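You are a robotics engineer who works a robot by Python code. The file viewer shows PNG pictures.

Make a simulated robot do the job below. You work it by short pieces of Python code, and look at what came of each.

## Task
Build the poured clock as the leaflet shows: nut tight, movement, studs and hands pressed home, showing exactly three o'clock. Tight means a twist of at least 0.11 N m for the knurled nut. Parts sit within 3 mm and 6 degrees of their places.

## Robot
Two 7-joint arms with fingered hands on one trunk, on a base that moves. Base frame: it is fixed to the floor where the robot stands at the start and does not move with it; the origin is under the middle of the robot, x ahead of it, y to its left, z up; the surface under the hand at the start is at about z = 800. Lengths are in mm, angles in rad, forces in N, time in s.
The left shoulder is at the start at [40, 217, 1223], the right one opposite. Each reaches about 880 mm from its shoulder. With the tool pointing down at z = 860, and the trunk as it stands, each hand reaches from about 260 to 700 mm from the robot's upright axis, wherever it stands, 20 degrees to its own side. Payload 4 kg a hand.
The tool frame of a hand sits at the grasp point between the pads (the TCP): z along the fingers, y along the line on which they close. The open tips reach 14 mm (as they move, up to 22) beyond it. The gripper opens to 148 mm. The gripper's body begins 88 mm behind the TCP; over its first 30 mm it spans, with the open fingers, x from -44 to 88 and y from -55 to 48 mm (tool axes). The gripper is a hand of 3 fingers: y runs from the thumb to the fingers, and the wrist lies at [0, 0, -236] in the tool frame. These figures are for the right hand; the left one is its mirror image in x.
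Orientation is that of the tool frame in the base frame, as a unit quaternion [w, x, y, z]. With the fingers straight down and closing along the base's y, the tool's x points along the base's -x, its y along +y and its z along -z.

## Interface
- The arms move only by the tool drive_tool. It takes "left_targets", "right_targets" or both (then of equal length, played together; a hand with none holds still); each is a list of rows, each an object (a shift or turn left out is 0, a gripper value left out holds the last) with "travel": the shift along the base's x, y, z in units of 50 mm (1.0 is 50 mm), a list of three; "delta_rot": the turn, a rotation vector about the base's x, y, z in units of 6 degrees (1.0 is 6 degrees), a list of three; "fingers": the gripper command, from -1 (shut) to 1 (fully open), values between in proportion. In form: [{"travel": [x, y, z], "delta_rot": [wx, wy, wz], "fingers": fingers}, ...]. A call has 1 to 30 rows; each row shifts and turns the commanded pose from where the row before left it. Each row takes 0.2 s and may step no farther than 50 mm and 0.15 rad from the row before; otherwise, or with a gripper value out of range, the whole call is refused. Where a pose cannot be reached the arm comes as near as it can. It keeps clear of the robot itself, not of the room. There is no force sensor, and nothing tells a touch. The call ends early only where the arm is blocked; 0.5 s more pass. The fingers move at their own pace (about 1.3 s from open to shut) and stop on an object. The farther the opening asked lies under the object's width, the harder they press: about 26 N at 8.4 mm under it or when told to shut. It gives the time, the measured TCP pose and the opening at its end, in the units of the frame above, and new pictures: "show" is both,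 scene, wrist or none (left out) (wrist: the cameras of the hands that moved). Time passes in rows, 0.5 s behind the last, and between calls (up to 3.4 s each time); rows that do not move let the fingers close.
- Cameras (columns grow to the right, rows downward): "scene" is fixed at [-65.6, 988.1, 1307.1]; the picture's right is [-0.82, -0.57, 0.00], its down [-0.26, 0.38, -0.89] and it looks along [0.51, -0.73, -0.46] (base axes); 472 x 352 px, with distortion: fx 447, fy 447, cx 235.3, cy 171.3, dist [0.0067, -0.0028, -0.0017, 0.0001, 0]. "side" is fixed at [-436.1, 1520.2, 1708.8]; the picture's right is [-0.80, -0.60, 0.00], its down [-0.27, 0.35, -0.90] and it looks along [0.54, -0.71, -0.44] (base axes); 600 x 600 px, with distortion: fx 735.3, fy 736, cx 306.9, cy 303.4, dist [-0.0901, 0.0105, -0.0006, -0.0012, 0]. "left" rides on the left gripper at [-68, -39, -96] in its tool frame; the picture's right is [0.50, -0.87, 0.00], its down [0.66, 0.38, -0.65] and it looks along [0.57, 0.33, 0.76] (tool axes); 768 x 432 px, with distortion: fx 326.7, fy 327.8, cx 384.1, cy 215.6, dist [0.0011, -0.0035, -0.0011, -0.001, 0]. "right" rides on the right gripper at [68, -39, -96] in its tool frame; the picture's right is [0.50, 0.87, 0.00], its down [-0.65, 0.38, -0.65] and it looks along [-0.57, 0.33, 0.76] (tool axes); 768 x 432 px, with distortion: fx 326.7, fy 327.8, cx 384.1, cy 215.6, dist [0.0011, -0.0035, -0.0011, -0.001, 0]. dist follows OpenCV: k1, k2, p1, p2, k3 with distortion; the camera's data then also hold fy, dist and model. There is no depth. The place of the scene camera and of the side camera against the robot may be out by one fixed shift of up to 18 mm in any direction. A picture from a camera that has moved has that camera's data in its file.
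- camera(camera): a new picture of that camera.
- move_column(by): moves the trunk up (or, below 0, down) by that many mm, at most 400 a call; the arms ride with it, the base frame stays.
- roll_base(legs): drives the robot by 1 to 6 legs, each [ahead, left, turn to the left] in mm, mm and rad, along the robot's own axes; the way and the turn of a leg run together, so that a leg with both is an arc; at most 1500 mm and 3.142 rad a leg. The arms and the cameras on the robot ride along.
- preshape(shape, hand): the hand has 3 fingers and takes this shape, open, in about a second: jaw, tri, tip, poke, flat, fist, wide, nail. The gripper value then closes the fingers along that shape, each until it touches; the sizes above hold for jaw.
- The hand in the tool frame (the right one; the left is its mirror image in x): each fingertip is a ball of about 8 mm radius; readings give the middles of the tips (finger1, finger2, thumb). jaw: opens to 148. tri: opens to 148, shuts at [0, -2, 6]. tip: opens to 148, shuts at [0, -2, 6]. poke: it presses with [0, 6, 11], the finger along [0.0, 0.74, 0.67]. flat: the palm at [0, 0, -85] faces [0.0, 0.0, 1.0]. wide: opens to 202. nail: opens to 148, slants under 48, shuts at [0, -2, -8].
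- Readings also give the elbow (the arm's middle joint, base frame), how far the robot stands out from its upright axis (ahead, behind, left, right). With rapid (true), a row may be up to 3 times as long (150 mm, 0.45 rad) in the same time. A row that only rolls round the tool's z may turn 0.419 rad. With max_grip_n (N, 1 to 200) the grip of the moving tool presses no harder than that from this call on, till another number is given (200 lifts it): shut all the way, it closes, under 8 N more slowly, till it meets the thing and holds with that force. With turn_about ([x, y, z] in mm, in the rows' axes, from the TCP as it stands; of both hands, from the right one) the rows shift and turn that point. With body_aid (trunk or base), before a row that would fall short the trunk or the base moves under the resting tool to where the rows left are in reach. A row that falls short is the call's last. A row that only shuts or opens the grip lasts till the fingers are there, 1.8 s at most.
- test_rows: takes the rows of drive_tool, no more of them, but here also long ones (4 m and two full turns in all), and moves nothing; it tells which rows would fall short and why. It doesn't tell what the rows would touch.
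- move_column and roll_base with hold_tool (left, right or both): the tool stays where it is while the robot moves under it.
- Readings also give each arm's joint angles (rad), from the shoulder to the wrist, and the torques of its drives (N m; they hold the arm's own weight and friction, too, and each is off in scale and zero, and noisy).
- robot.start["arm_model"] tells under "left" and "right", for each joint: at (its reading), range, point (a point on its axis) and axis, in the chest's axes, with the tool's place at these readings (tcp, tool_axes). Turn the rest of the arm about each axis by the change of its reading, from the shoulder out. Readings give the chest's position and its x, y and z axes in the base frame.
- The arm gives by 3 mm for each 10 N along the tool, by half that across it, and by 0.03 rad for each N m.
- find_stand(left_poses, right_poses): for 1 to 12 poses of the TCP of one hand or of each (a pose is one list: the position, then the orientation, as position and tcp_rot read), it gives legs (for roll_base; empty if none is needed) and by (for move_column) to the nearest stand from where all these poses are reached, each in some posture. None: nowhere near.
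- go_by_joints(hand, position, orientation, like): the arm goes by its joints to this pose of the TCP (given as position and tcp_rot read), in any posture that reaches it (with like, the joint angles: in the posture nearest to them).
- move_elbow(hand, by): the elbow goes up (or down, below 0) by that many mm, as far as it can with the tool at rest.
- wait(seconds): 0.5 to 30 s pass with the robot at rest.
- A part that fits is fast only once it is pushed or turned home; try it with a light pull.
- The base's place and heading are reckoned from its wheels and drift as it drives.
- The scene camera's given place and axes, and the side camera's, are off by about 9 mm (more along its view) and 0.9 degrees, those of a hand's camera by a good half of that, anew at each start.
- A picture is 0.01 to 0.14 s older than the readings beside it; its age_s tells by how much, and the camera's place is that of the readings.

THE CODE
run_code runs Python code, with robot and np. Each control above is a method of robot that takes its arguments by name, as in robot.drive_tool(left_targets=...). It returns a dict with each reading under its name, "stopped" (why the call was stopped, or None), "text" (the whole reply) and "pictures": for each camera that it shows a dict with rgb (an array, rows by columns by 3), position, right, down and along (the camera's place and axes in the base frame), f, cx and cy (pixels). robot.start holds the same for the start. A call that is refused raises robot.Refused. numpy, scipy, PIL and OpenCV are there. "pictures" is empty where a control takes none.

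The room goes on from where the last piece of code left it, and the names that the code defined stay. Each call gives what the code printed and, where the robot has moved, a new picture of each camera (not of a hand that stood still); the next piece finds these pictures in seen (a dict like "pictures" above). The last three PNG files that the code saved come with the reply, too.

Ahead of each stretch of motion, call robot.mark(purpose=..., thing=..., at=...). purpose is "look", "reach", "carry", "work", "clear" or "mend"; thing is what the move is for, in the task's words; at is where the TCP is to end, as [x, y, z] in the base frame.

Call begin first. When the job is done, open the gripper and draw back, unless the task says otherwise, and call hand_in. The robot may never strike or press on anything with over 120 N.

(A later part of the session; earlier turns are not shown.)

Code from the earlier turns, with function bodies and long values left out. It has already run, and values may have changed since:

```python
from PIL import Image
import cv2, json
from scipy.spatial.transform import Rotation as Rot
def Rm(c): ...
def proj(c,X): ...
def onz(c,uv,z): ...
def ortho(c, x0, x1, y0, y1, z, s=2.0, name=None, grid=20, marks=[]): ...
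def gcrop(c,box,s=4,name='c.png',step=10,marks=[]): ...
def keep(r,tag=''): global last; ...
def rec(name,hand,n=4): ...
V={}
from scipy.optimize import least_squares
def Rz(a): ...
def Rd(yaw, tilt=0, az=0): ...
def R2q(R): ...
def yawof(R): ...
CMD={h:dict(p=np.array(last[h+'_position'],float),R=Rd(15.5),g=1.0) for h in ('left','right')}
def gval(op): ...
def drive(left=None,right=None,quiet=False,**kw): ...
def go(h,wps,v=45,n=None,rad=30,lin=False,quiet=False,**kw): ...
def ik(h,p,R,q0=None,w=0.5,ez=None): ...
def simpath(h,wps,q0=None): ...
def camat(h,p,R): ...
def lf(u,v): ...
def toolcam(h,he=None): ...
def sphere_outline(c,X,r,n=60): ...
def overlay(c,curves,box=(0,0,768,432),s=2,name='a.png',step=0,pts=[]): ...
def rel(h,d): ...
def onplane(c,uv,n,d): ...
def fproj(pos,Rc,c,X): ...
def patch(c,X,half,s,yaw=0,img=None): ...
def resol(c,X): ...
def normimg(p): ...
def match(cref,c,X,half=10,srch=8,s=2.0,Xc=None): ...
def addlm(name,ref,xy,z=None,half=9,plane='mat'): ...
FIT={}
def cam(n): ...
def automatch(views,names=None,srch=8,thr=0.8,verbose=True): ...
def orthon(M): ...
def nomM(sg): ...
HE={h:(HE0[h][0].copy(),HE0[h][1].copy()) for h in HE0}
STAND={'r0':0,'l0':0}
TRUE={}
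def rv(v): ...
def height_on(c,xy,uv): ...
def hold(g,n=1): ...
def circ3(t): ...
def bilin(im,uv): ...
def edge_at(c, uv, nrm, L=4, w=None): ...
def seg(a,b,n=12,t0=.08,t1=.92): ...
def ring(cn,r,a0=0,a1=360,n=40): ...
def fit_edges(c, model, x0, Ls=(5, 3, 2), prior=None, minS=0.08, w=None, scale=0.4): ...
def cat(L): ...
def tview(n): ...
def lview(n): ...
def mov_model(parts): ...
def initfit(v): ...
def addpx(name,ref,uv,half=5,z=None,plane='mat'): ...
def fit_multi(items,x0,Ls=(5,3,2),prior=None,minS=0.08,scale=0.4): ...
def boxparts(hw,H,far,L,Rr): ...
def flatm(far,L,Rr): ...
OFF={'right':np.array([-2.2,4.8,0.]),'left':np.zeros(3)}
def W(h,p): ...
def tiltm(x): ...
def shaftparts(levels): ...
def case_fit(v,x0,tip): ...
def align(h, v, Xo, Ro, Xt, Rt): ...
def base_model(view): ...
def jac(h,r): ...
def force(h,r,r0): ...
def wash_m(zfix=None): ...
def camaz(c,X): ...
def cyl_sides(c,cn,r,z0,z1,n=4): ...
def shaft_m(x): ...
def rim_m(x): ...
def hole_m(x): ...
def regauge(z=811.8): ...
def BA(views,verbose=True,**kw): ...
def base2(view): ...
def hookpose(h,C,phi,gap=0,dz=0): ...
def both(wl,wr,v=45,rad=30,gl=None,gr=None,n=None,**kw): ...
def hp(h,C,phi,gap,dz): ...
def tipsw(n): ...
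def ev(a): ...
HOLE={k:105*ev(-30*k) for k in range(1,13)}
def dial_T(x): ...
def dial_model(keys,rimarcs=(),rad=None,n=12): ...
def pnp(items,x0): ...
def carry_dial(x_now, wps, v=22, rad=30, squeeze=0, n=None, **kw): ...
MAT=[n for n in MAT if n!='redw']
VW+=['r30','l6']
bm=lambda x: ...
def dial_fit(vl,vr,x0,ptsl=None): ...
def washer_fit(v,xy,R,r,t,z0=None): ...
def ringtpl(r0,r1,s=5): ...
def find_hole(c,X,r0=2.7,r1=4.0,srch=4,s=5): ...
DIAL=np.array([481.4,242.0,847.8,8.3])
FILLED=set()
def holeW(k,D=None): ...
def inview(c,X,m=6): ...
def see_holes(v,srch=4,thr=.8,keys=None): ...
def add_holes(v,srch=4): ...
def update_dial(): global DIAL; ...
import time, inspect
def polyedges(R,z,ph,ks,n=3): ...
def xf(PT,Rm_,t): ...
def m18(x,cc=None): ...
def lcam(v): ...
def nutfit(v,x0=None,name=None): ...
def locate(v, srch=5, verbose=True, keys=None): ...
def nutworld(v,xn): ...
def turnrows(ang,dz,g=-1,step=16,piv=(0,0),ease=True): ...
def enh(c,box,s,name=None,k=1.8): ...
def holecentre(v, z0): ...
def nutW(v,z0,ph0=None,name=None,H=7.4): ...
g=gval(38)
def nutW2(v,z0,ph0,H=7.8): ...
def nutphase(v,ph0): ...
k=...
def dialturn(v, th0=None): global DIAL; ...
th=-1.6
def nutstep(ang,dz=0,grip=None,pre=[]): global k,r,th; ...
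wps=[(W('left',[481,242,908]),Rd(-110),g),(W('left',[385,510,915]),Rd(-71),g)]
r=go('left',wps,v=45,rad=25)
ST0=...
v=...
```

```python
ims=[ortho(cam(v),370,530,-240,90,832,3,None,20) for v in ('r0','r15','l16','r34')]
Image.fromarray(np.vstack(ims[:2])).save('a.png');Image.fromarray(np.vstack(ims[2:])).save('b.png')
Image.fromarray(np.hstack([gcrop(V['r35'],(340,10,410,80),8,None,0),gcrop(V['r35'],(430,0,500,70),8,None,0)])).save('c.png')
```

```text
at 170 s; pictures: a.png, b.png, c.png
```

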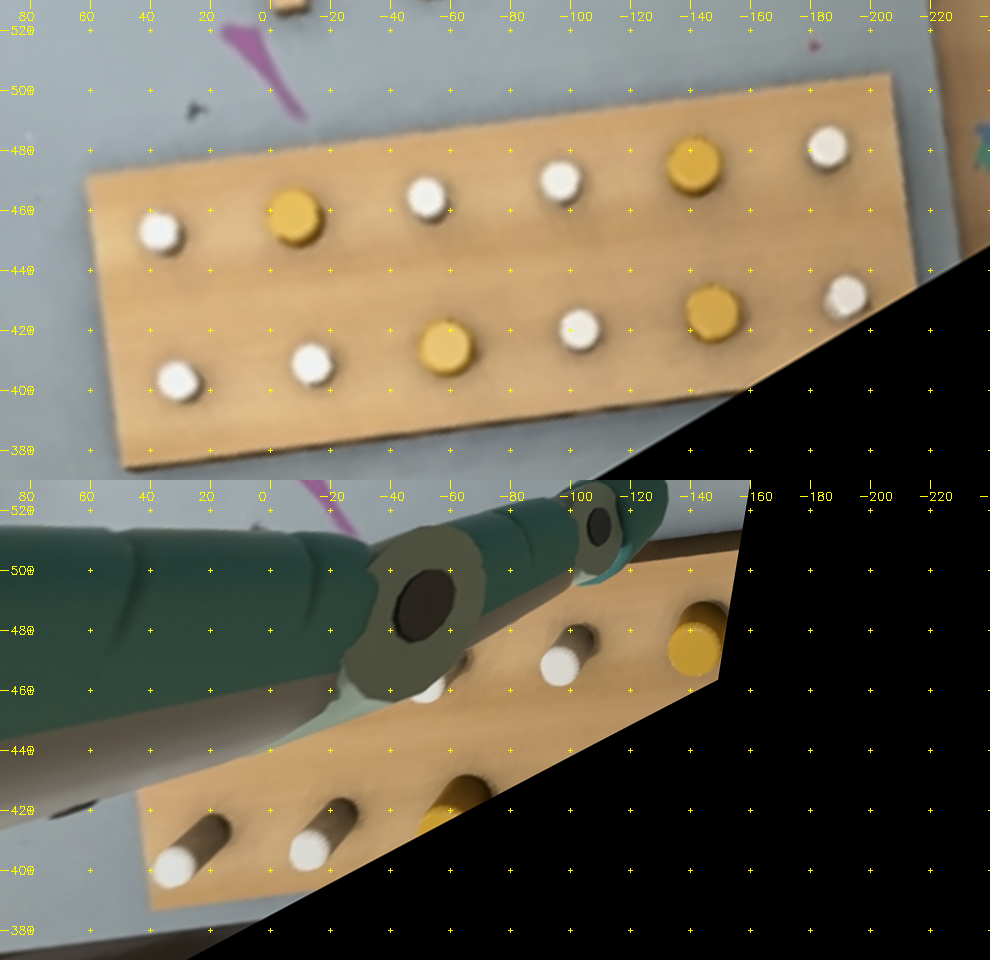

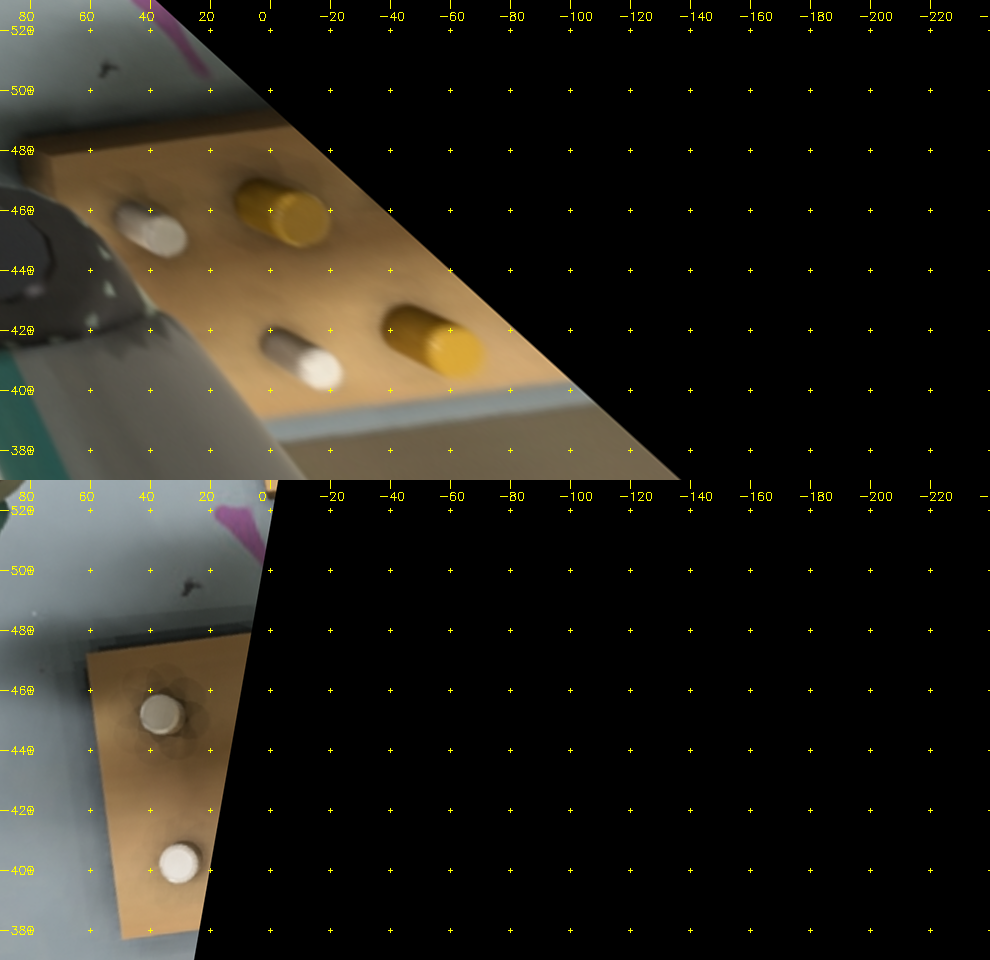

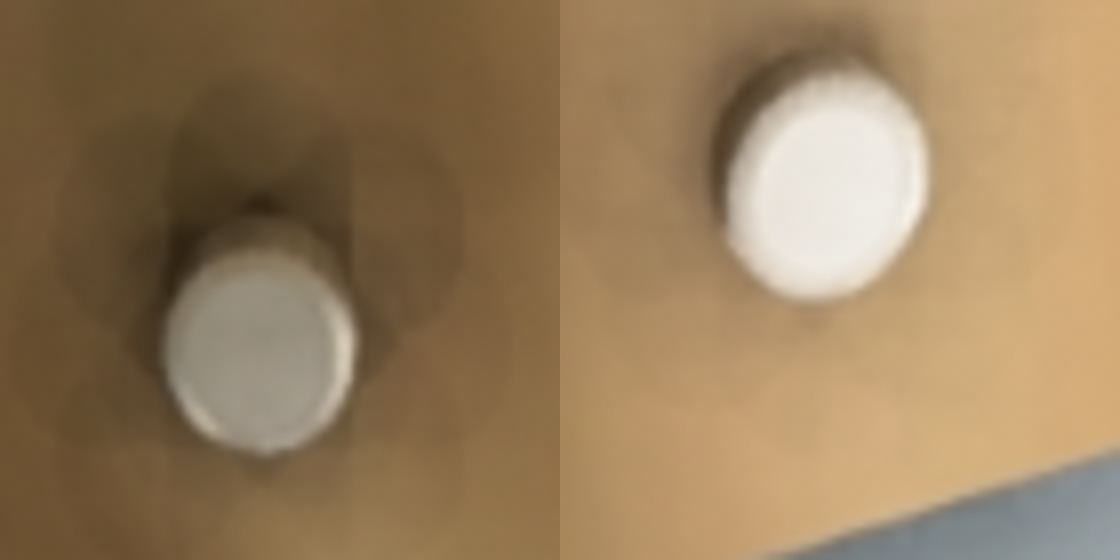

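```python
GOLD={'F2','F5','N3','N5'}
def studxy(s,x):
    i=int(s[1])-1;row=0 if s[0]=='F' else 1
    return np.array([x[0],x[1]])+(Rz(x[2])@np.array([-row*x[4],-i*x[3],0]))[:2]
vis={'r0':['F1','F2','F3','F4','F5','F6','N1','N2','N3','N4','N5'],'r15':['N1','N2','F4'],'l16':['F1','F2','N2','N3'],'r34':['F1','N1']}
def mk(v):
    c=cam(v)
    def m(x):
        L=[]
        for s in vis[v]:
            p=studxy(s,x);rr=x[8] if s in GOLD else x[7];az=camaz(c,np.array([*ST0[s],830]))
            L.append(ring((*p,x[5]),rr,az+100,az+260,10))
            if v in('r15','l16'): L+=[ring((*p,x[6]),rr,az-60,az+60,6),cyl_sides(c,p,rr,x[6],x[5],3)]
            if v in('r0','r34'): L+=[ring((*p,x[5]),rr,az+70,az+100,2),ring((*p,x[5]),rr,az-100,az-70,2)]
        return cat(L)
    return (c,m)
xg,i=fit_multi([mk(v) for v in vis],[452.3,36.5,7.2,45,50,833,822.5,7,9],Ls=(3,2,1.5),prior=[5,5,3,1,1,5,5,1,1]);print(xg.round(2),i['sd'].round(2),i['med'])
ST={s:studxy(s,xg) for s in ST0};print({s:p.round(1).tolist() for s,p in ST.items()})
ims=[]
for (v,cu) in zip(vis,i['cur']):
    u=cu[0];b=(int(u[:,0].min()-10),int(u[:,1].min()-10),int(u[:,0].max()+10),int(u[:,1].max()+10));ims.append(overlay(cam(v),[u],b,5,v+'.png' if v!='r34' else None))
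```

```text
[451.92  36.46   7.36  44.87  49.91 833.68 824.14   6.34   8.68] [0.08 0.06 0.04 0.04 0.09 0.08 0.08 0.04 0.1 ] 0.24462473180524516
{'F1': [451.9, 36.5], 'F2': [457.7, -8.0], 'F3': [463.4, -52.5], 'F4': [469.2, -97.0], 'F5': [474.9, -141.5], 'F6': [480.7, -186.1], 'N1': [402.4, 30.1], 'N2': [408.2, -14.4], 'N3': [413.9, -58.9], 'N4': [419.7, -103.4], 'N5': [425.4, -147.9], 'N6': [431.2, -192.4]}
at 170 s; pictures: r0.png, r15.png, l16.png
```

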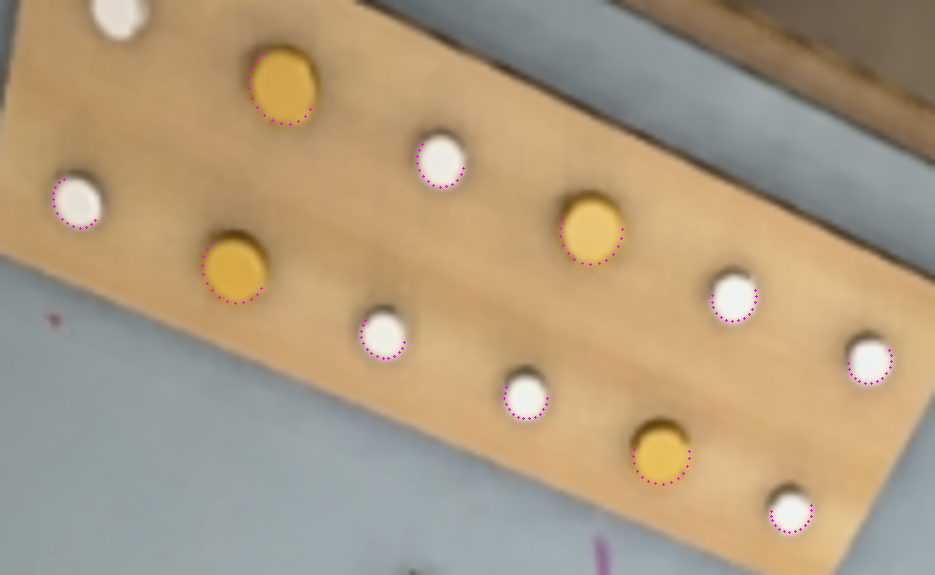

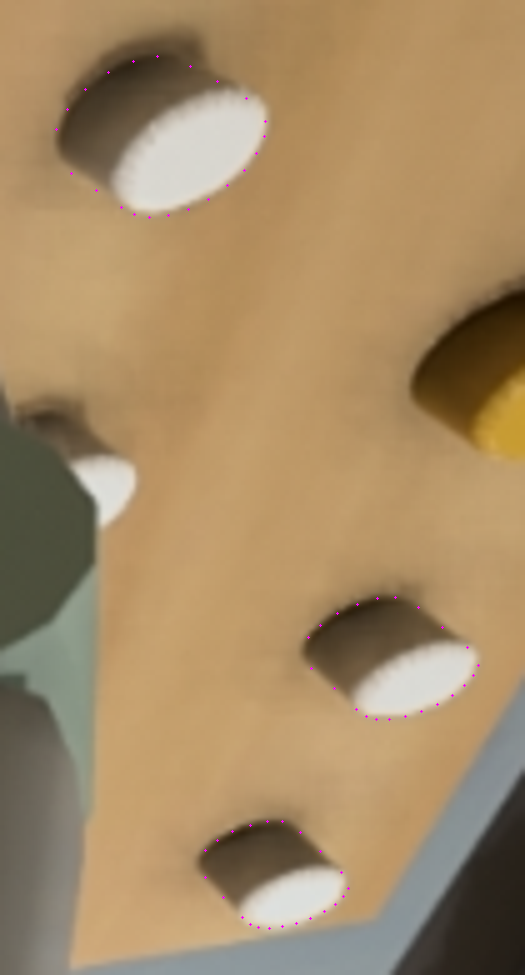

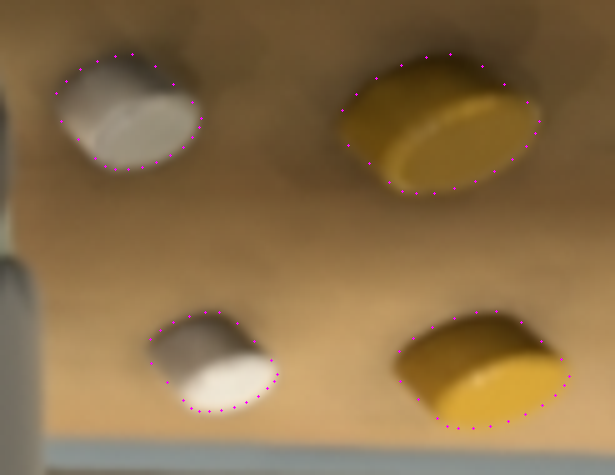

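```python
ZB=823.9;ZT=833.8
print(STAND)
print({k:v for k,v in last.items() if k not in('pictures','text')})
# finger joints
def fjoint(v,uv,az,w):
    c=lcam(v);d=onz(c,uv,0)-c['position'];e=np.array([np.cos(np.radians(az)),np.sin(np.radians(az)),0]);n=np.array([-e[1],e[0],0]);s=np.sign(n@c['position'])
    t=(s*w-n@c['position'])/(n@d);P_=c['position']+t*d;return round(P_@e,1),round(P_[2],1)
for v,pts in (('l17',[(235.5,175),(105.5,218.5),(484,172),(585,218)]),('l21',[(262,180),(138,217),(466,181),(569,218)])):
    for w in (9,11):
        print(v,w,[fjoint(v,p,az,w) for p,az in zip(pts,(30,30,-90,-90))])
```

```text
{'r0': 0, 'l0': 0}
{'stopped': None, 't': 170.0, 'left_position': [385.7, 511.2, 916.8], 'left_tcp_rot': [0.003, 0.58, 0.815, 0.001], 'left_opening': 37.5, 'left_shape': 'nail', 'left_fingertips': [[-22.8, 14.1, -8.1], [23.3, 12.7, -8.8], [-0.3, -27.1, -8.0]], 'left_joint angles': [1.831, 0.656, -2.206, 2.0, -1.913, 1.225, -2.138], 'left_joint torques': [16.64, -1.02, 5.9, -0.52, 0.09, -0.01, -0.09], 'left_elbow': [223.0, 707.8, 1289.0], 'right_position': [453.6, 70.0, 923.8], 'right_tcp_rot': [-0.001, -0.42, 0.907, 0.002], 'right_opening': 32.9, 'right_shape': 'nail', 'right_fingertips': [[20.1, 12.2, -8.4], [-20.8, 12.2, -7.9], [-0.1, -23.9, -8.0]], 'right_joint angles': [1.726, 0.922, -2.007, 2.206, -2.126, 1.511, 1.815], 'right_joint torques': [12.56, -1.84, 6.07, -0.4, 0.06, -0.06, 0.2], 'right_elbow': [413.4, -181.1, 1251.7], "left joints allow a turn about the tool's z of": [0.873, -5.76], 'trunk travel left (down, up)': [-394.0, 112.0], 'robot x, y, heading': [9.3, 218.7, 0.274], 'stands out': [502.0, 276.0, 483.0, 578.0], 'chest position': [18.2, 203.8, 1227.3], 'chest axes': [[0.9636, 0.2673, -0.0036], [-0.2673, 0.9635, 0.0113], [0.0065, -0.0099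, 0.9999]]}
l17 9 [(np.float64(47.0), np.float64(16.6)), (np.float64(63.4), np.float64(45.5)), (np.float64(46.9), np.float64(14.4)), (np.float64(61.9), np.float64(43.9))]
l17 11 [(np.float64(46.7), np.float64(19.0)), (np.float64(62.6), np.float64(47.1)), (np.float64(46.9), np.float64(17.1)), (np.float64(61.4), np.float64(45.7))]
l21 9 [(np.float64(40.0), np.float64(13.9)), (np.float64(59.0), np.float64(42.4)), (np.float64(41.2), np.float64(14.9)), (np.float64(59.3), np.float64(42.4))]
l21 11 [(np.float64(39.9), np.float64(16.4)), (np.float64(58.3), np.float64(44.1)), (np.float64(41.4), np.float64(17.6)), (np.float64(58.9), np.float64(44.2))]
at 170 s; pictures: none, as the robot has not moved
```

```python
hd=last['robot x, y, heading'][2];dw=np.array([-15,130.])
leg=[float(dw@[np.cos(hd),np.sin(hd)]),float(dw@[-np.sin(hd),np.cos(hd)]),0.0];print(leg)
b0=np.array(last['robot x, y, heading'])
robot.mark(purpose='reach',thing='gold studs',at=[454,70,924])
r=keep(robot.roll_base(legs=[leg],hold_tool='right'),'roll');print(r['text'])
rec('r36','right',4);initfit('r36');rec('l46','left',4);initfit('l46')
```

```text
[20.735524949295456, 129.20927987214057, 0.0]
t: 173.5
left_position: [368.8, 640.6, 917.4]
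left_tcp_rot: [0.001, 0.58, 0.814, 0.003]
left_opening: 37.5
left_shape: nail
left_fingertips: [[-22.8, 14.1, -8.1], [23.3, 12.7, -8.8], [-0.3, -27.1, -8.0]]
left_joint angles: [1.826, 0.634, -2.201, 1.981, -1.904, 1.232, -2.14]
left_joint torques: [15.78, -0.6, 6.11, -0.56, 0.15, -0.19, -0.08]
left_elbow: [214.3, 836.2, 1285.8]
right_position: [450.6, 68.8, 924.9]
right_tcp_rot: [0.0, -0.421, 0.907, 0.002]
right_opening: 32.9
right_shape: nail
right_fingertips: [[20.1, 12.2, -8.4], [-20.8, 12.2, -7.9], [-0.1, -23.9, -8.0]]
right_joint angles: [1.796, 1.286, -2.075, 2.124, -2.122, 1.543, 1.356]
right_joint torques: [9.17, -4.59, 6.51, -0.13, -0.03, 0.03, 0.29]
right_elbow: [308.0, -147.0, 1240.9]
trunk travel left (down, up): [-396.0, 110.0]
robot x, y, heading: [-6.4, 346.6, 0.273]
stands out: [499.0, 277.0, 482.0, 641.0]
chest position: [-5.8, 337.5, 1226.9]
chest axes: [[0.9637, 0.2671, 0.0025], [-0.2671, 0.9636, 0.0063], [-0.0007, -0.0068, 1.0]]
at 173 s; pictures: scene, left, side
```

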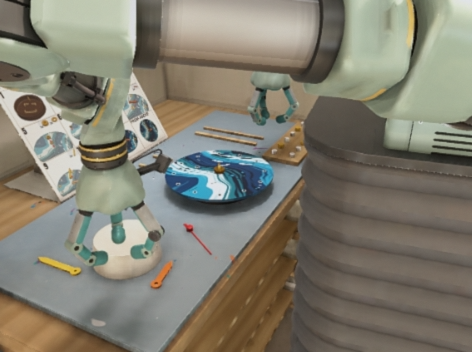

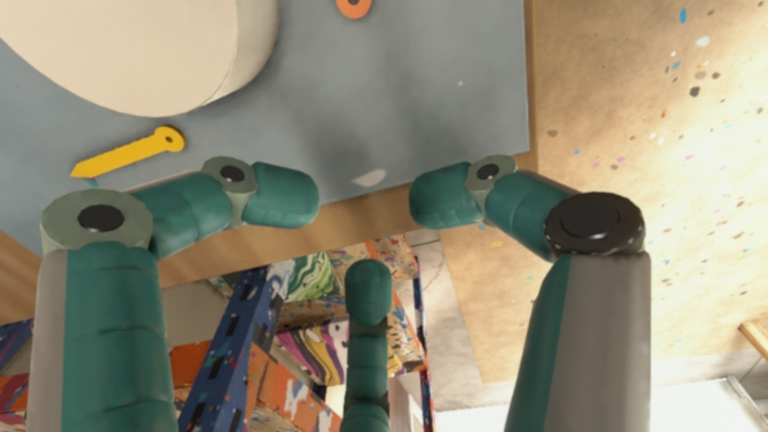

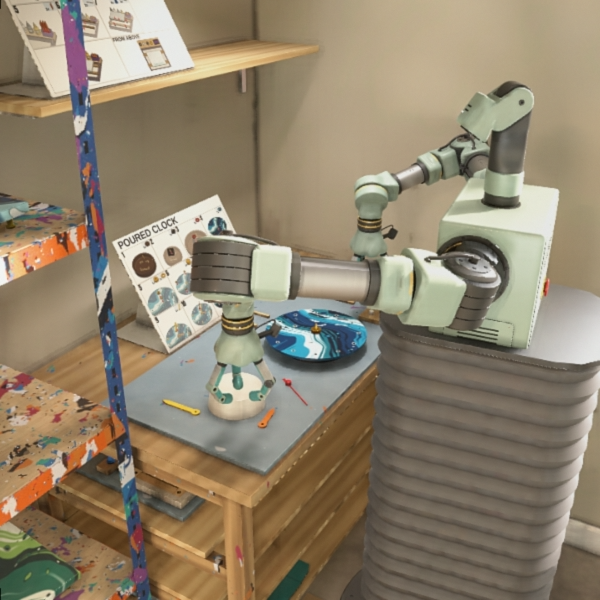

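```python
b1=np.array(last['robot x, y, heading']);CMD['left']['p']=CMD['left']['p']+np.r_[b1[:2]-b0[:2],0]
from scipy import ndimage as ndi
def fingermask(h,part=True):
    m=np.zeros((432,768),np.uint8)
    P_=[[(20,432),(35,195),(100,182),(190,160),(205,148),(350,160),(355,248),(250,248),(198,272),(198,432)],[(380,160),(470,146),(522,148),(560,182),(655,188),(662,432),(497,432),(512,272),(470,243),(380,248)],[(336,240),(400,240),(400,432),(336,432)]]
    if part: P_.append([(328,170),(408,170),(408,275),(328,275)])
    for p in P_: cv2.fillPoly(m,[np.array(p)+((11,-13) if h=='right' else (0,0))],1)
    if h=='right': m[415:]=np.maximum(m[415:],m[414]);m[400:,280:480]=1
    return m
FM={h:fingermask(h) for h in ('left','right')}
MS=3.0;MN=int(250*MS);gx=(np.arange(MN)+.5)/MS-125
GX,GY=np.meshgrid(gx,gx,indexing='ij');GR=np.hypot(GX,GY)
def dial2w(P_,D=None):
    D=DIAL if D is None else D;return np.array(P_,float)@Rz(D[3]).T+D[:3]
def dortho(c,D=None,extra=None):
    X=dial2w(np.c_[GX.ravel(),GY.ravel(),0*GX.ravel()],D);Y=(X-c['position'])@Rm(c).T
    uv=fproj(np.array(c['position']),Rm(c),c,X).astype(np.float32);bad=(Y[:,2]<20)|(np.abs(Y[:,:2]/Y[:,2:]).max(1)>1.5);uv[bad]=-10
    u=uv[:,0].reshape(MN,MN);v=uv[:,1].reshape(MN,MN)
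    im=cv2.remap(c['f32'].astype(np.float32) if 'f32' in c else c['rgb'].astype(np.float32),u,v,cv2.INTER_CUBIC)
    fm=FM[c['hand']] if extra is None else np.maximum(FM[c['hand']],extra)
    ok=cv2.remap((1-fm).astype(np.float32),u,v,cv2.INTER_LINEAR)>.99
    ok&=(u>2)&(v>2)&(u<765)&(v<429)&(GR<123)
    res=np.sqrt(np.abs(np.gradient(u,axis=0)*np.gradient(v,axis=1)-np.gradient(u,axis=1)*np.gradient(v,axis=0)))*MS
    # things standing on the dial
    cd=Rz(-(DIAL if D is None else D)[3])@(c['position']-(DIAL if D is None else D)[:3]);mm=np.zeros((MN,MN),np.uint8)
    for (p,rr,hh) in [((0,0),15,10),((0,0),6,27)]+[(HOLE[k][:2],11,12) for k in FILLED]:
        for z in np.linspace(0,hh,6):
            q=cd[:2]+(np.array(p)-cd[:2])*cd[2]/(cd[2]-z);cv2.circle(mm,(int((q[1]+125)*MS),int((q[0]+125)*MS)),int(rr*MS*cd[2]/(cd[2]-z)),1,-1)
    return im,ok&(mm==0),res
def feat(im,ok):
    g_=np.sqrt(np.maximum(im@np.array([.3,.45,.25],np.float32),0)+4);w=ok.astype(np.float32)
    def bl(a,s): return cv2.GaussianBlur(a*w,(0,0),s*MS)/np.maximum(cv2.GaussianBlur(w,(0,0),s*MS),1e-3)
    d=bl(g_,.45)-bl(g_,2.2);return (d/np.sqrt(bl(d*d,4)+.03))*w
t0=time.time();acc=[];D0=DIAL.copy()
for v in ['l21','l22','l24','l26','l27','l28','l29','l30','l34','l35','l36','l37','l38','l39','l40','l41','l42','l44','l16','l14','l13']:
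    DIAL=D0+[0,0,0,{'l39':-.6,'l40':-1.3,'l41':-1.4,'l42':-1.4,'l44':-1.4}.get(v,0)];initfit(v)
    o=locate(v,verbose=False)
    if o is None: print('skip',v);continue
    im,ok,res=dortho(cam(v));acc.append((v,im,ok,res,feat(im,ok)))
DIAL=D0+[0,0,0,-1.5]
w=np.array([a[2]*cv2.GaussianBlur(a[2].astype(np.float32),(0,0),6)**4*np.minimum(a[3],3)**3 for a in acc]);w=np.nan_to_num(w)
MAPF=((w*np.array([a[4] for a in acc])).sum(0)/np.maximum(w.sum(0),1e-6)).astype(np.float32);MAPOK=w.sum(0)>.05
MAPC=(w[...,None]*np.array([a[1] for a in acc])).sum(0)/np.maximum(w.sum(0),1e-6)[...,None]
Image.fromarray(np.hstack([np.clip(MAPC,0,255).astype(np.uint8),np.repeat(np.clip(128+60*MAPF,0,255).astype(np.uint8)[...,None],3,2)])).save('a.png');print(time.time()-t0)
im=V['r36']['rgb'].copy();im[FM['right']>0]//=2;Image.fromarray(im).save('b.png')
```

```text
6.269733428955078
at 173 s; pictures: a.png, b.png
```

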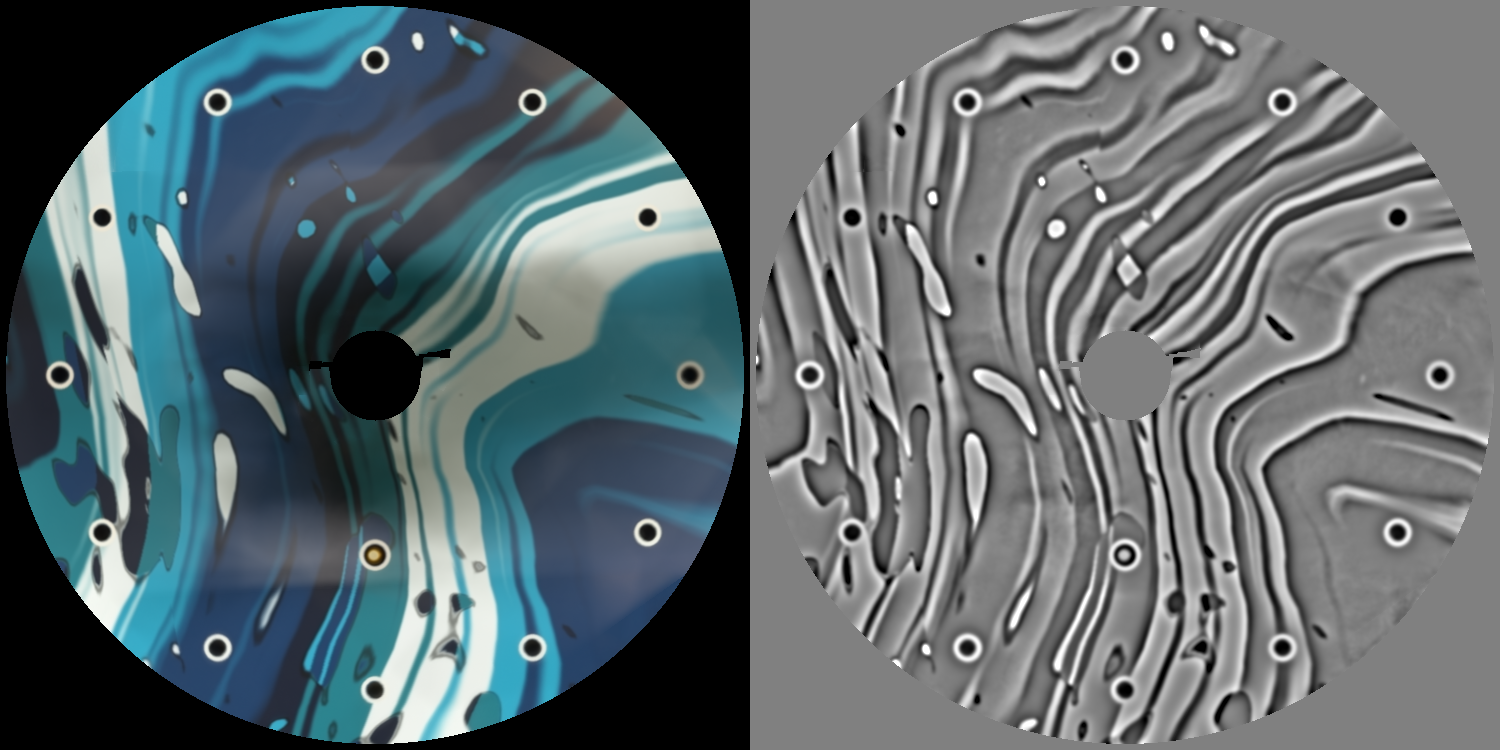

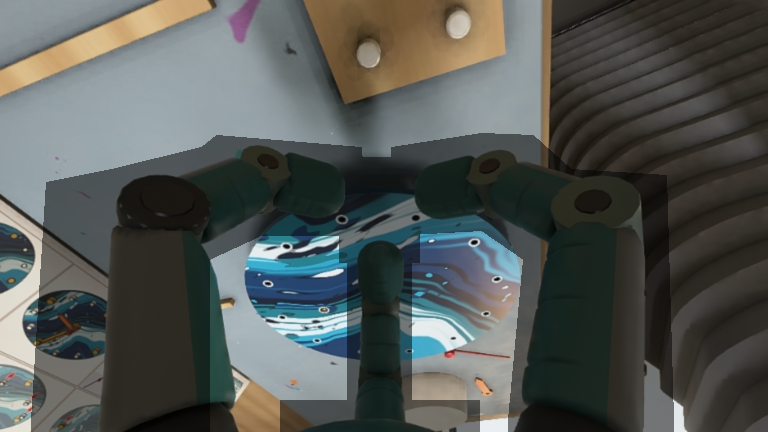

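```python
ODO=np.zeros(3)
MGx,MGy=[a*MS for a in np.gradient(MAPF)]
def init2(v):
    initfit(v);p,R=TRUE[v];p=p+ODO;t,M=HE[V[v]['hand']];TRUE[v]=(p,R);FIT[v]=(p+R@t,M@R.T)
def setpose(v,p,R):
    t,M=HE[V[v]['hand']];TRUE[v]=(p,R);FIT[v]=(p+R@t,M@R.T)
def tloc(v,init=True,extra=None,verbose=True,ths=(0,-.8,.8,-1.6,1.6),srch=8,sig_t=.25,dbg=None):
    if init: init2(v)
    p0,Rr=TRUE[v];t,M=HE[V[v]['hand']]
    im,ok,res=dortho(cam(v),extra=extra);F=feat(im,ok).astype(np.float32)
    F1=cv2.resize(F,(250,250),interpolation=cv2.INTER_AREA);M1=cv2.copyMakeBorder(cv2.resize(MAPF,(250,250),interpolation=cv2.INTER_AREA),srch,srch,srch,srch,0);best=None
    for a in ths:
        A=cv2.getRotationMatrix2D((124.5,124.5),a,1);sc_=cv2.matchTemplate(M1,cv2.warpAffine(F1,A,(250,250)),cv2.TM_CCORR);j=np.unravel_index(sc_.argmax(),sc_.shape)
        if best is None or sc_[j]>best[0]: best=(sc_[j],a,np.array(j)-srch)
    Q=Rz(best[1]);p=Q@(p0-DIAL[:3])+DIAL[:3]+Rz(DIAL[3])@np.r_[best[2],0];x=np.r_[p-p0,0,0,best[1]]
    def pose(x): return p0+x[:3],Rot.from_rotvec(np.radians(x[3:])).as_matrix()@Rr
    B=30
    for it in range(4):
        setpose(v,*pose(x));c=cam(v);im,ok,res=dortho(c,extra=extra);F=feat(im,ok)
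        okk=cv2.erode((ok&MAPOK).astype(np.uint8),np.ones((9,9)))>0;Xs=[];Us=[];Ws=[];nc=[]
        Fx,Fy=[a*MS for a in np.gradient(F)]
        for i in range(0,MN,B):
            for j in range(0,MN,B):
                sl=np.s_[i:i+B,j:j+B];m=okk[sl]
                if m.sum()<.4*B*B: continue
                a=MAPF[sl][m];b=F[sl][m];n_=(a@b)/np.sqrt((a@a)*(b@b)+1e-9)
                if n_<(.35 if it<2 else .7) or a.std()<.35: continue
                J=np.c_[(MGx[sl][m]+Fx[sl][m])/2,(MGy[sl][m]+Fy[sl][m])/2];H=J.T@J/(B*B)
                d=-np.linalg.solve(H+.004*np.eye(2),J.T@(b*np.sqrt((a@a)/(b@b))-a)/(B*B))
                xc=np.array([GX[sl][m].mean(),GY[sl][m].mean(),0]);w_,e_=np.linalg.eigh(H);w_=np.maximum(w_-.01,0);w_=w_/(w_+.15)
                Xs.append(xc);Us.append(xc+np.r_[d,0]);Ws.append((e_*np.sqrt(w_)).T*min(res[sl][m].mean(),2.5)/.35);nc.append(n_)
        if len(Xs)<6: print(v,'too few blocks',len(Xs));return None
        Xs=np.array(Xs);Ws=np.array(Ws);rays=(dial2w(np.array(Us))-c['position'])@Rm(c).T
        def f(x):
            p,R=pose(x);cp=p+R@t;d=rays@(M@R.T);Y=cp+d*((DIAL[2]-cp[2])/d[:,2:]);e=((Y-DIAL[:3])@Rz(DIAL[3])-Xs)[:,:2]
            return np.r_[np.einsum('nij,nj->ni',Ws,e).ravel(),x[:3]/5,x[3:5]/sig_t,x[5]/3]
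        s=least_squares(f,x,loss='cauchy');x=s.x
    p,R=pose(x);setpose(v,p,R);sd=np.sqrt(np.diag(np.linalg.inv(s.jac.T@s.jac)))
    if verbose: print(v,'blocks',len(Xs),'ncc %.2f'%np.median(nc),'rms %.2f'%np.sqrt(np.mean(s.fun[:-6]**2)),'tcp',p.round(2),'corr',x.round(2),'sd',sd[:3].round(2),'yaw %.2f'%yawof(R),'tilt',np.degrees(R[:2,2]).round(2))
    if dbg: Image.fromarray(np.clip(np.dstack([128+60*F,128+60*MAPF,128+60*MAPF]),0,255).astype(np.uint8)).save(dbg)
    return p,R
t0=time.time()
for v in ('l42','l43','l44'):
    tloc(v);initfit(v);locate(v)
tloc('r35');tloc('r36',dbg='a.png');print(time.time()-t0)
for v in ('r35','r36','l45','l46'):
    initfit(v);automatch([v],MAT,8,.8)
```

```text
l42 blocks 173 ncc 0.99 rms 0.25 tcp [481.87 241.71 849.98] corr [ 0.26 -0.51  0.27 -0.07  0.04  0.21] sd [0.03 0.02 0.03] yaw -91.31 tilt [-0.02 -0.01]
l42 holes [2, 6, 7, 9, 10, 11, 12] tcp [481.89 241.72 850.02] rel [ 0.83 -0.41  1.78] corr [ 0.28 -0.51  0.31 -0.06  0.03  0.22] res 0.25 yaw -91.31 tilt [-0.01  0.  ]
l43 blocks 163 ncc 0.99 rms 0.24 tcp [482.01 241.05 849.98] corr [ 1.05 -1.51 -0.38 -0.1   0.04  0.25] sd [0.04 0.02 0.04] yaw -112.28 tilt [0.03 0.04]
l43 holes [3, 7, 8, 10, 12] tcp [481.99 241.06 850.03] rel [ 0.93 -1.07  1.79] corr [ 1.03 -1.5  -0.33 -0.11  0.    0.23] res 0.30 yaw -112.31 tilt [0.07 0.03]
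l44 blocks 163 ncc 0.99 rms 0.23 tcp [481.34 241.35 848.58] corr [ 1.18 -0.61 -0.14 -0.06 -0.03  0.14] sd [0.04 0.02 0.04] yaw -112.62 tilt [-0.05 -0.02]
l44 holes [1, 3, 7, 10, 12] tcp [481.35 241.32 848.62] rel [ 0.29 -0.81  0.38] corr [ 1.2  -0.64 -0.1  -0.02 -0.03  0.14] res 0.26 yaw -112.61 tilt [-0.05  0.02]
r35 blocks 230 ncc 0.96 rms 0.22 tcp [453.76  69.63 924.48] corr [-0.27 -0.6   0.39 -0.04 -0.    0.15] sd [0.28 0.16 0.23] yaw 49.87 tilt [-0.23  0.13]
r36 blocks 231 ncc 0.96 rms 0.19 tcp [451.3   69.03 925.51] corr [ 0.34 -0.9  -0.06 -0.01  0.01  0.06] sd [0.28 0.16 0.23] yaw 49.79 tilt [-0.13  0.2 ]
7.399478912353516
r35 [('blu1', 0.94, [0.3, -0.8]), ('pur1', 0.94, [0.3, -1.0]), ('blk2', 0.83, [-0.5, -0.9]), ('blk3', 0.99, [0.9, -0.5]), ('orp', 0.97, [1.0, -0.6]), ('w3', 0.93, [0.6, -0.6]), ('or2', 0.87, [1.0, 0.0]), ('pur2', 0.94, [0.3, -0.7]), ('pur6', 0.92, [0.4, -0.7])]
r36 [('blu1', 0.94, [0.3, 0.1]), ('pur1', 0.95, [0.2, 0.1]), ('blk2', 0.96, [-0.8, -0.2]), ('blk3', 0.99, [-0.1, 0.5]), ('orp', 0.98, [0.1, 0.4]), ('w3', 0.9, [0.3, 0.7]), ('or2', 0.9, [-0.4, 0.4]), ('w4', 0.82, [-1.2, -0.3]), ('pur2', 0.95, [0.3, 0.1]), ('pur6', 0.92, [0.3, 0.1])]
l45 []
l46 []
at 173 s; pictures: a.png
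```

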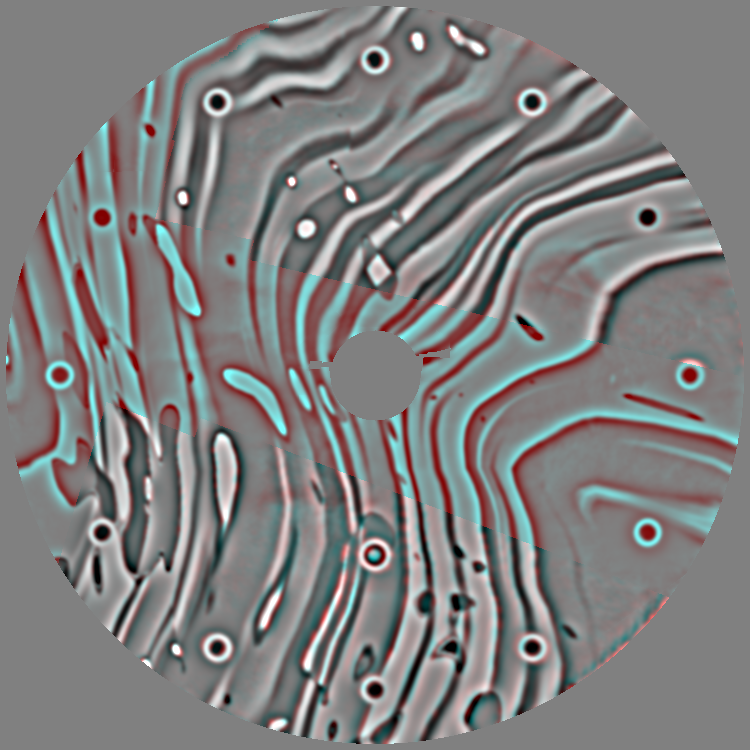

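```python
DIAL[3]=6.46
OFF['right']=np.array([-2.2,4.,0]);CMD['right']['p']=TRUE['r36'][0]-OFF['right']
kr=37
def snap(h='right',n=3):
    global kr,k
    if h=='right': v='r%d'%kr;kr+=1
    else: v='l%d'%k;k+=1
    rec(v,h,n);init2(v);return v
k=47
RAD=lambda s: 8.75 if s in GOLD else 6.5
def studfit(v,s,dbg=None):
    c=cam(v);p=ST[s];az=camaz(c,np.array([*p,ZT]));rr=RAD(s)
    def m(x): return cat([ring((x[0],x[1],ZT-.5),x[2]-.15,az+95,az+265,20),ring((x[0],x[1],ZB),x[2],az-65,az+65,12),cyl_sides(c,x[:2],x[2],ZB,ZT-1,5)])
    best=None
    for d in ((0,0),(1.5,0),(-1.5,0),(0,1.5),(0,-1.5)):
        x,i=fit_multi([(c,m)],[p[0]+d[0],p[1]+d[1],rr],Ls=(5,3,1.5),prior=[6,6,.15],minS=.04)
        if best is None or i['inl']*i['n']>best[1]['inl']*best[1]['n']: best=(x,i)
    x,i=best;u=proj(c,np.array([x[0],x[1],ZT-5]))[0].astype(int)
    print(s,'at',x.round(2),'vs grid',(x[:2]-p).round(2),'inl %.2f n %d med %.2f'%(i['inl'],i['n'],i['med']))
    return x[:2],overlay(c,[i['cur'][0][0]],(u[0]-45,u[1]-45,u[0]+45,u[1]+45),6,dbg)
s='F2';gs=gval(30)
robot.mark(purpose='reach',thing='gold stud',at=[*map(float,ST[s]),826.0])
r=go('right',[(W('right',[*ST[s],866]),Rd(97),gs),(W('right',[*ST[s],846]),Rd(97),gs)],v=40,rad=15);rfree=r
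v=snap();xy,im=studfit(v,s,'a.png');print(TRUE[v][0],yawof(TRUE[v][1]))
automatch([v],MAT,8,.8)
```

```text
right t 176.5 stop None pos [461.3  -8.4 845. ] err [ 1.4  3.6 -1. ] roterr deg [ 0.24  0.1  -0.68] yaw 96.3 open 30.5 
   tips [[20.1, 12.2, -8.4], [-20.2, 12.1, -8.4], [-0.1, -22.6, -8.7]] q [1.655, 1.37, -2.169, 1.92, -2.101, 1.278, 0.389] elbow [281.9, -165.7, 1218.4] 
   tau [8.27, -2.73, 6.38, -0.21, 0.09, -0.08, 0.21] chest [-5.3, 337.3, 1226.9]
F2 at [457.97  -8.77   8.81] vs grid [ 0.3  -0.73] inl 0.93 n 42 med 0.32
[460.77603028  -7.83275113 845.18794768] 96.4111221797907
r37 []
at 177 s; pictures: scene, right, side, a.png
```

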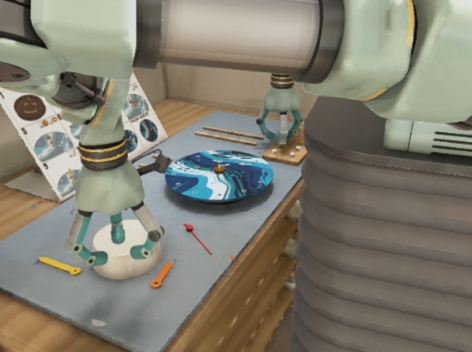

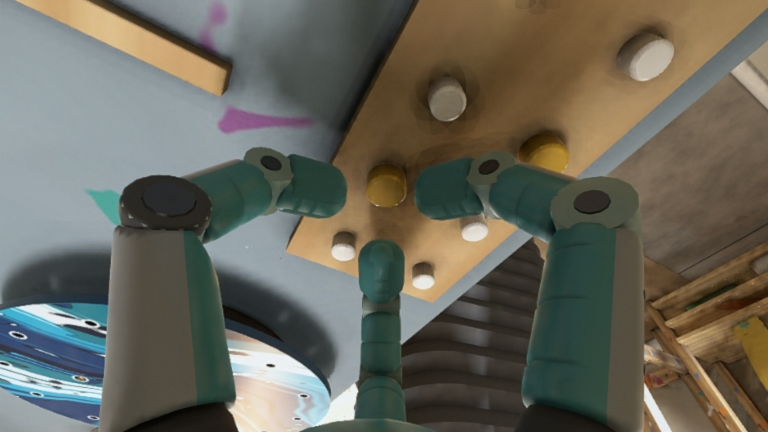

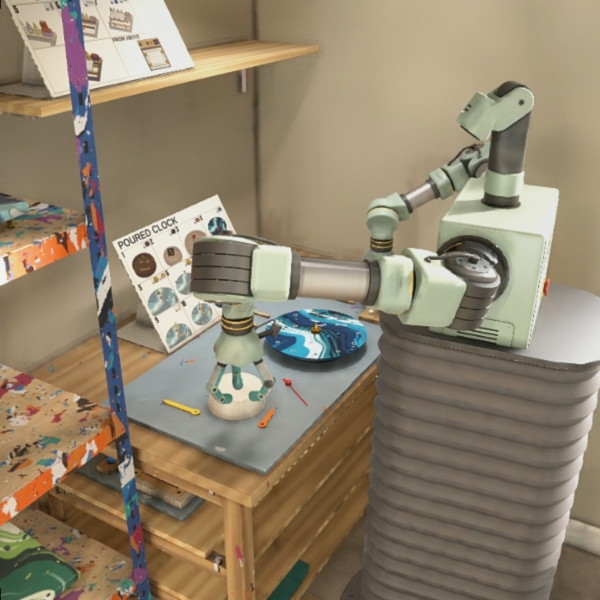

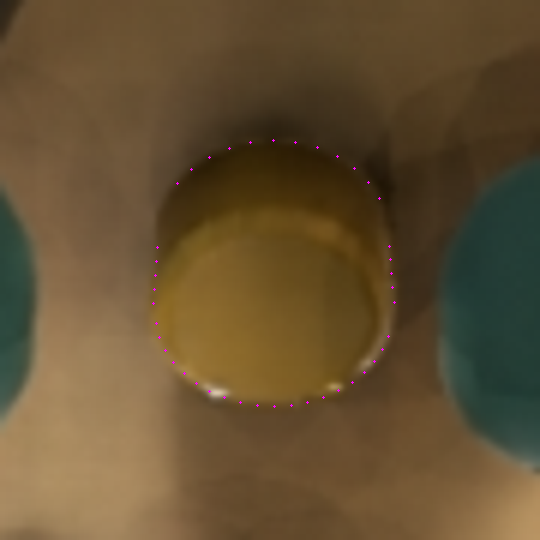

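```python
TAKEN=set()
def boardloc(v,verbose=True):
    c=cam(v);h=V[v]['hand'];fm=cv2.erode(fingermask(h,False),np.ones((13,13)));PT=[];names=[]
    for s_,p in ST.items():
        if s_ in TAKEN or not inview(c,np.array([*p,ZT-5]),25): continue
        az=camaz(c,np.array([*p,ZT]));rr=RAD(s_)
        a,b=cat([ring((*p,ZT-.5),rr-.15,az+95,az+265,14),ring((*p,ZB),rr,az-65,az+65,8),cyl_sides(c,p,rr,ZB,ZT-1,3)]);uv=proj(c,a).round().astype(int)
        ok=(uv[:,0]>=0)&(uv[:,0]<768)&(uv[:,1]>=0)&(uv[:,1]<432);ok[ok]=fm[uv[ok,1],uv[ok,0]]==0
        if ok.sum()>8: PT.append((a[ok],b[ok]));names.append(s_)
    if len(names)<2: print('boardloc: few',names);return
    a,b=cat(PT)
    x,i=fit_multi([(c,lambda x:(a+x,b))],[0,0,0],Ls=(5,3,2),prior=[3,3,.7],minS=.04)
    p,R=TRUE[v];setpose(v,p-x,R)
    if verbose: print(v,names,'shift',(-x).round(2),'sd',i['sd'].round(2),'inl %.2f'%i['inl'],'tcp',TRUE[v][0].round(2))
boardloc(v);xy,im=studfit(v,s,'a.png')
GZ=2.2
p=rel('right',np.array([*xy,ZB+GZ])-TRUE[v][0])
r=go('right',[(p+[0,0,10],None,None),(p,None,None)],v=8,rad=6)
v=snap();boardloc(v);xy,im=studfit(v,s,'b.png');print('tcp-stud',TRUE[v][0]-[*xy,ZB])
```

```text
r37 ['F1', 'F2', 'F3', 'N1', 'N2', 'N3', 'N4'] shift [-0.37  0.62  0.1 ] sd [0.05 0.03 0.06] inl 0.90 tcp [460.4   -7.21 845.29]
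F2 at [457.57  -8.07   8.81] vs grid [-0.1  -0.04] inl 0.93 n 42 med 0.34
right t 177.8 stop None pos [458.5  -9.5 826.3] err [ 1.5  3.4 -0.5] roterr deg [ 0.24  0.1  -0.68] yaw 96.3 open 30.5 
   tips [[20.1, 12.2, -8.4], [-20.2, 12.1, -8.4], [-0.1, -22.6, -8.7]] q [1.597, 1.353, -2.175, 1.899, -2.105, 1.21, 0.426] elbow [285.8, -163.1, 1211.2] 
   tau [8.17, -1.89, 6.04, 0.12, -0.05, -0.16, 0.3] chest [-5.4, 337.2, 1226.9]
r38 ['F1', 'F2', 'F3', 'N1', 'N2', 'N4'] shift [-0.49  0.41 -0.37] sd [0.05 0.03 0.05] inl 0.82 tcp [457.25  -7.98 825.74]
F2 at [457.41  -8.21   8.74] vs grid [-0.26 -0.17] inl 0.90 n 42 med 0.21
tcp-stud [-0.15794732  0.23303002  1.84478575]
at 178 s; pictures: scene, right, side, a.png, b.png
```

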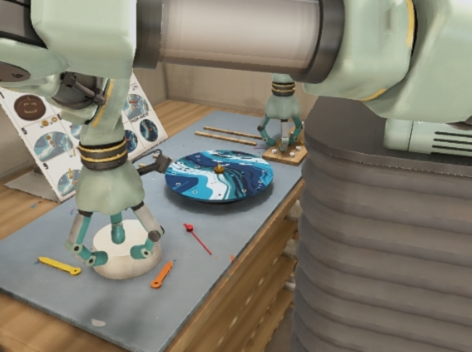

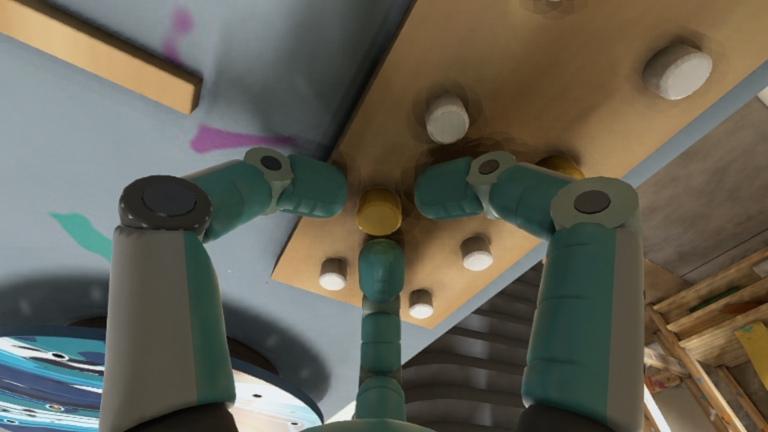

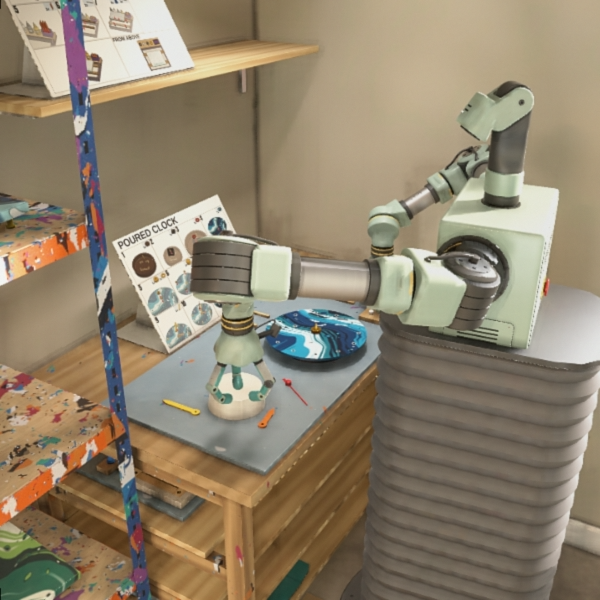

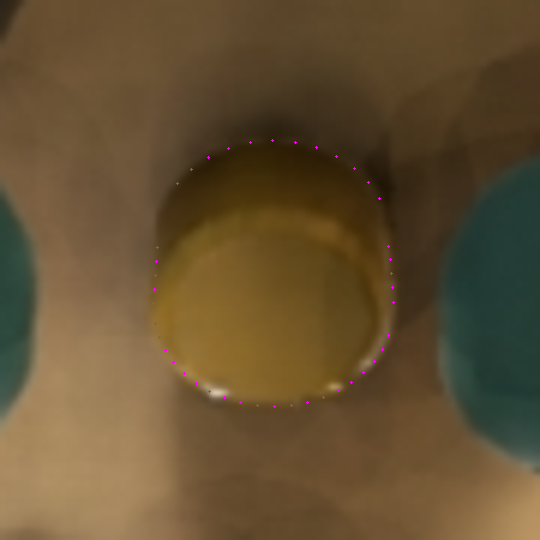

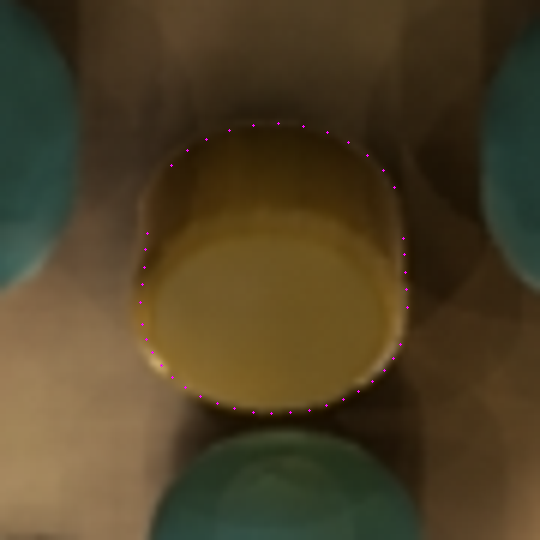

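```python
vpre=v
r=drive(right=hold(-1,1),max_grip_n=10)
vg=snap()
robot.mark(purpose='carry',thing='gold stud',at=[*map(float,holeW(3)[:2]),850.0])
r=drive(right=[dict(travel=[0,0,z/50],delta_rot=[0,0,0],fingers=-1) for z in (3,6,8,8)])
v=snap();TAKEN.add(s)
Image.fromarray(np.hstack([enh(V[q],(335,160,425,255),6,k=1.6) for q in (vpre,vg,v)])).save('a.png')
```

```text
right t 179.2 stop None pos [458.6  -9.3 826.4] err [ 1.6  3.6 -0.4] roterr deg [ 0.24  0.1  -0.68] yaw 96.3 open 15.4 
   tips [[12.4, 6.5, -10.2], [-13.6, 6.9, -8.9], [0.0, -15.5, -9.8]] q [1.597, 1.353, -2.175, 1.899, -2.105, 1.21, 0.428] elbow [285.8, -163.1, 1211.2] 
   tau [8.41, -1.84, 6.1, 0.12, 0.01, -0.06, 0.25] chest [-5.5, 337.3, 1226.9]
right t 180.6 stop None pos [459.   -9.5 850.8] err [ 2.   3.4 -1. ] roterr deg [ 0.07  0.25 -0.11] yaw 96.9 open 15.4 
   tips [[12.4, 6.5, -10.2], [-13.6, 6.9, -8.9], [0.0, -15.5, -9.8]] q [1.658, 1.384, -2.149, 1.932, -2.108, 1.314, 0.367] elbow [275.4, -170.8, 1219.6] 
   tau [8.89, -2.7, 5.93, -0.26, 0.12, 0.02, 0.21] chest [-5.5, 337.2, 1226.9]
at 181 s; pictures: scene, right, side, a.png
```

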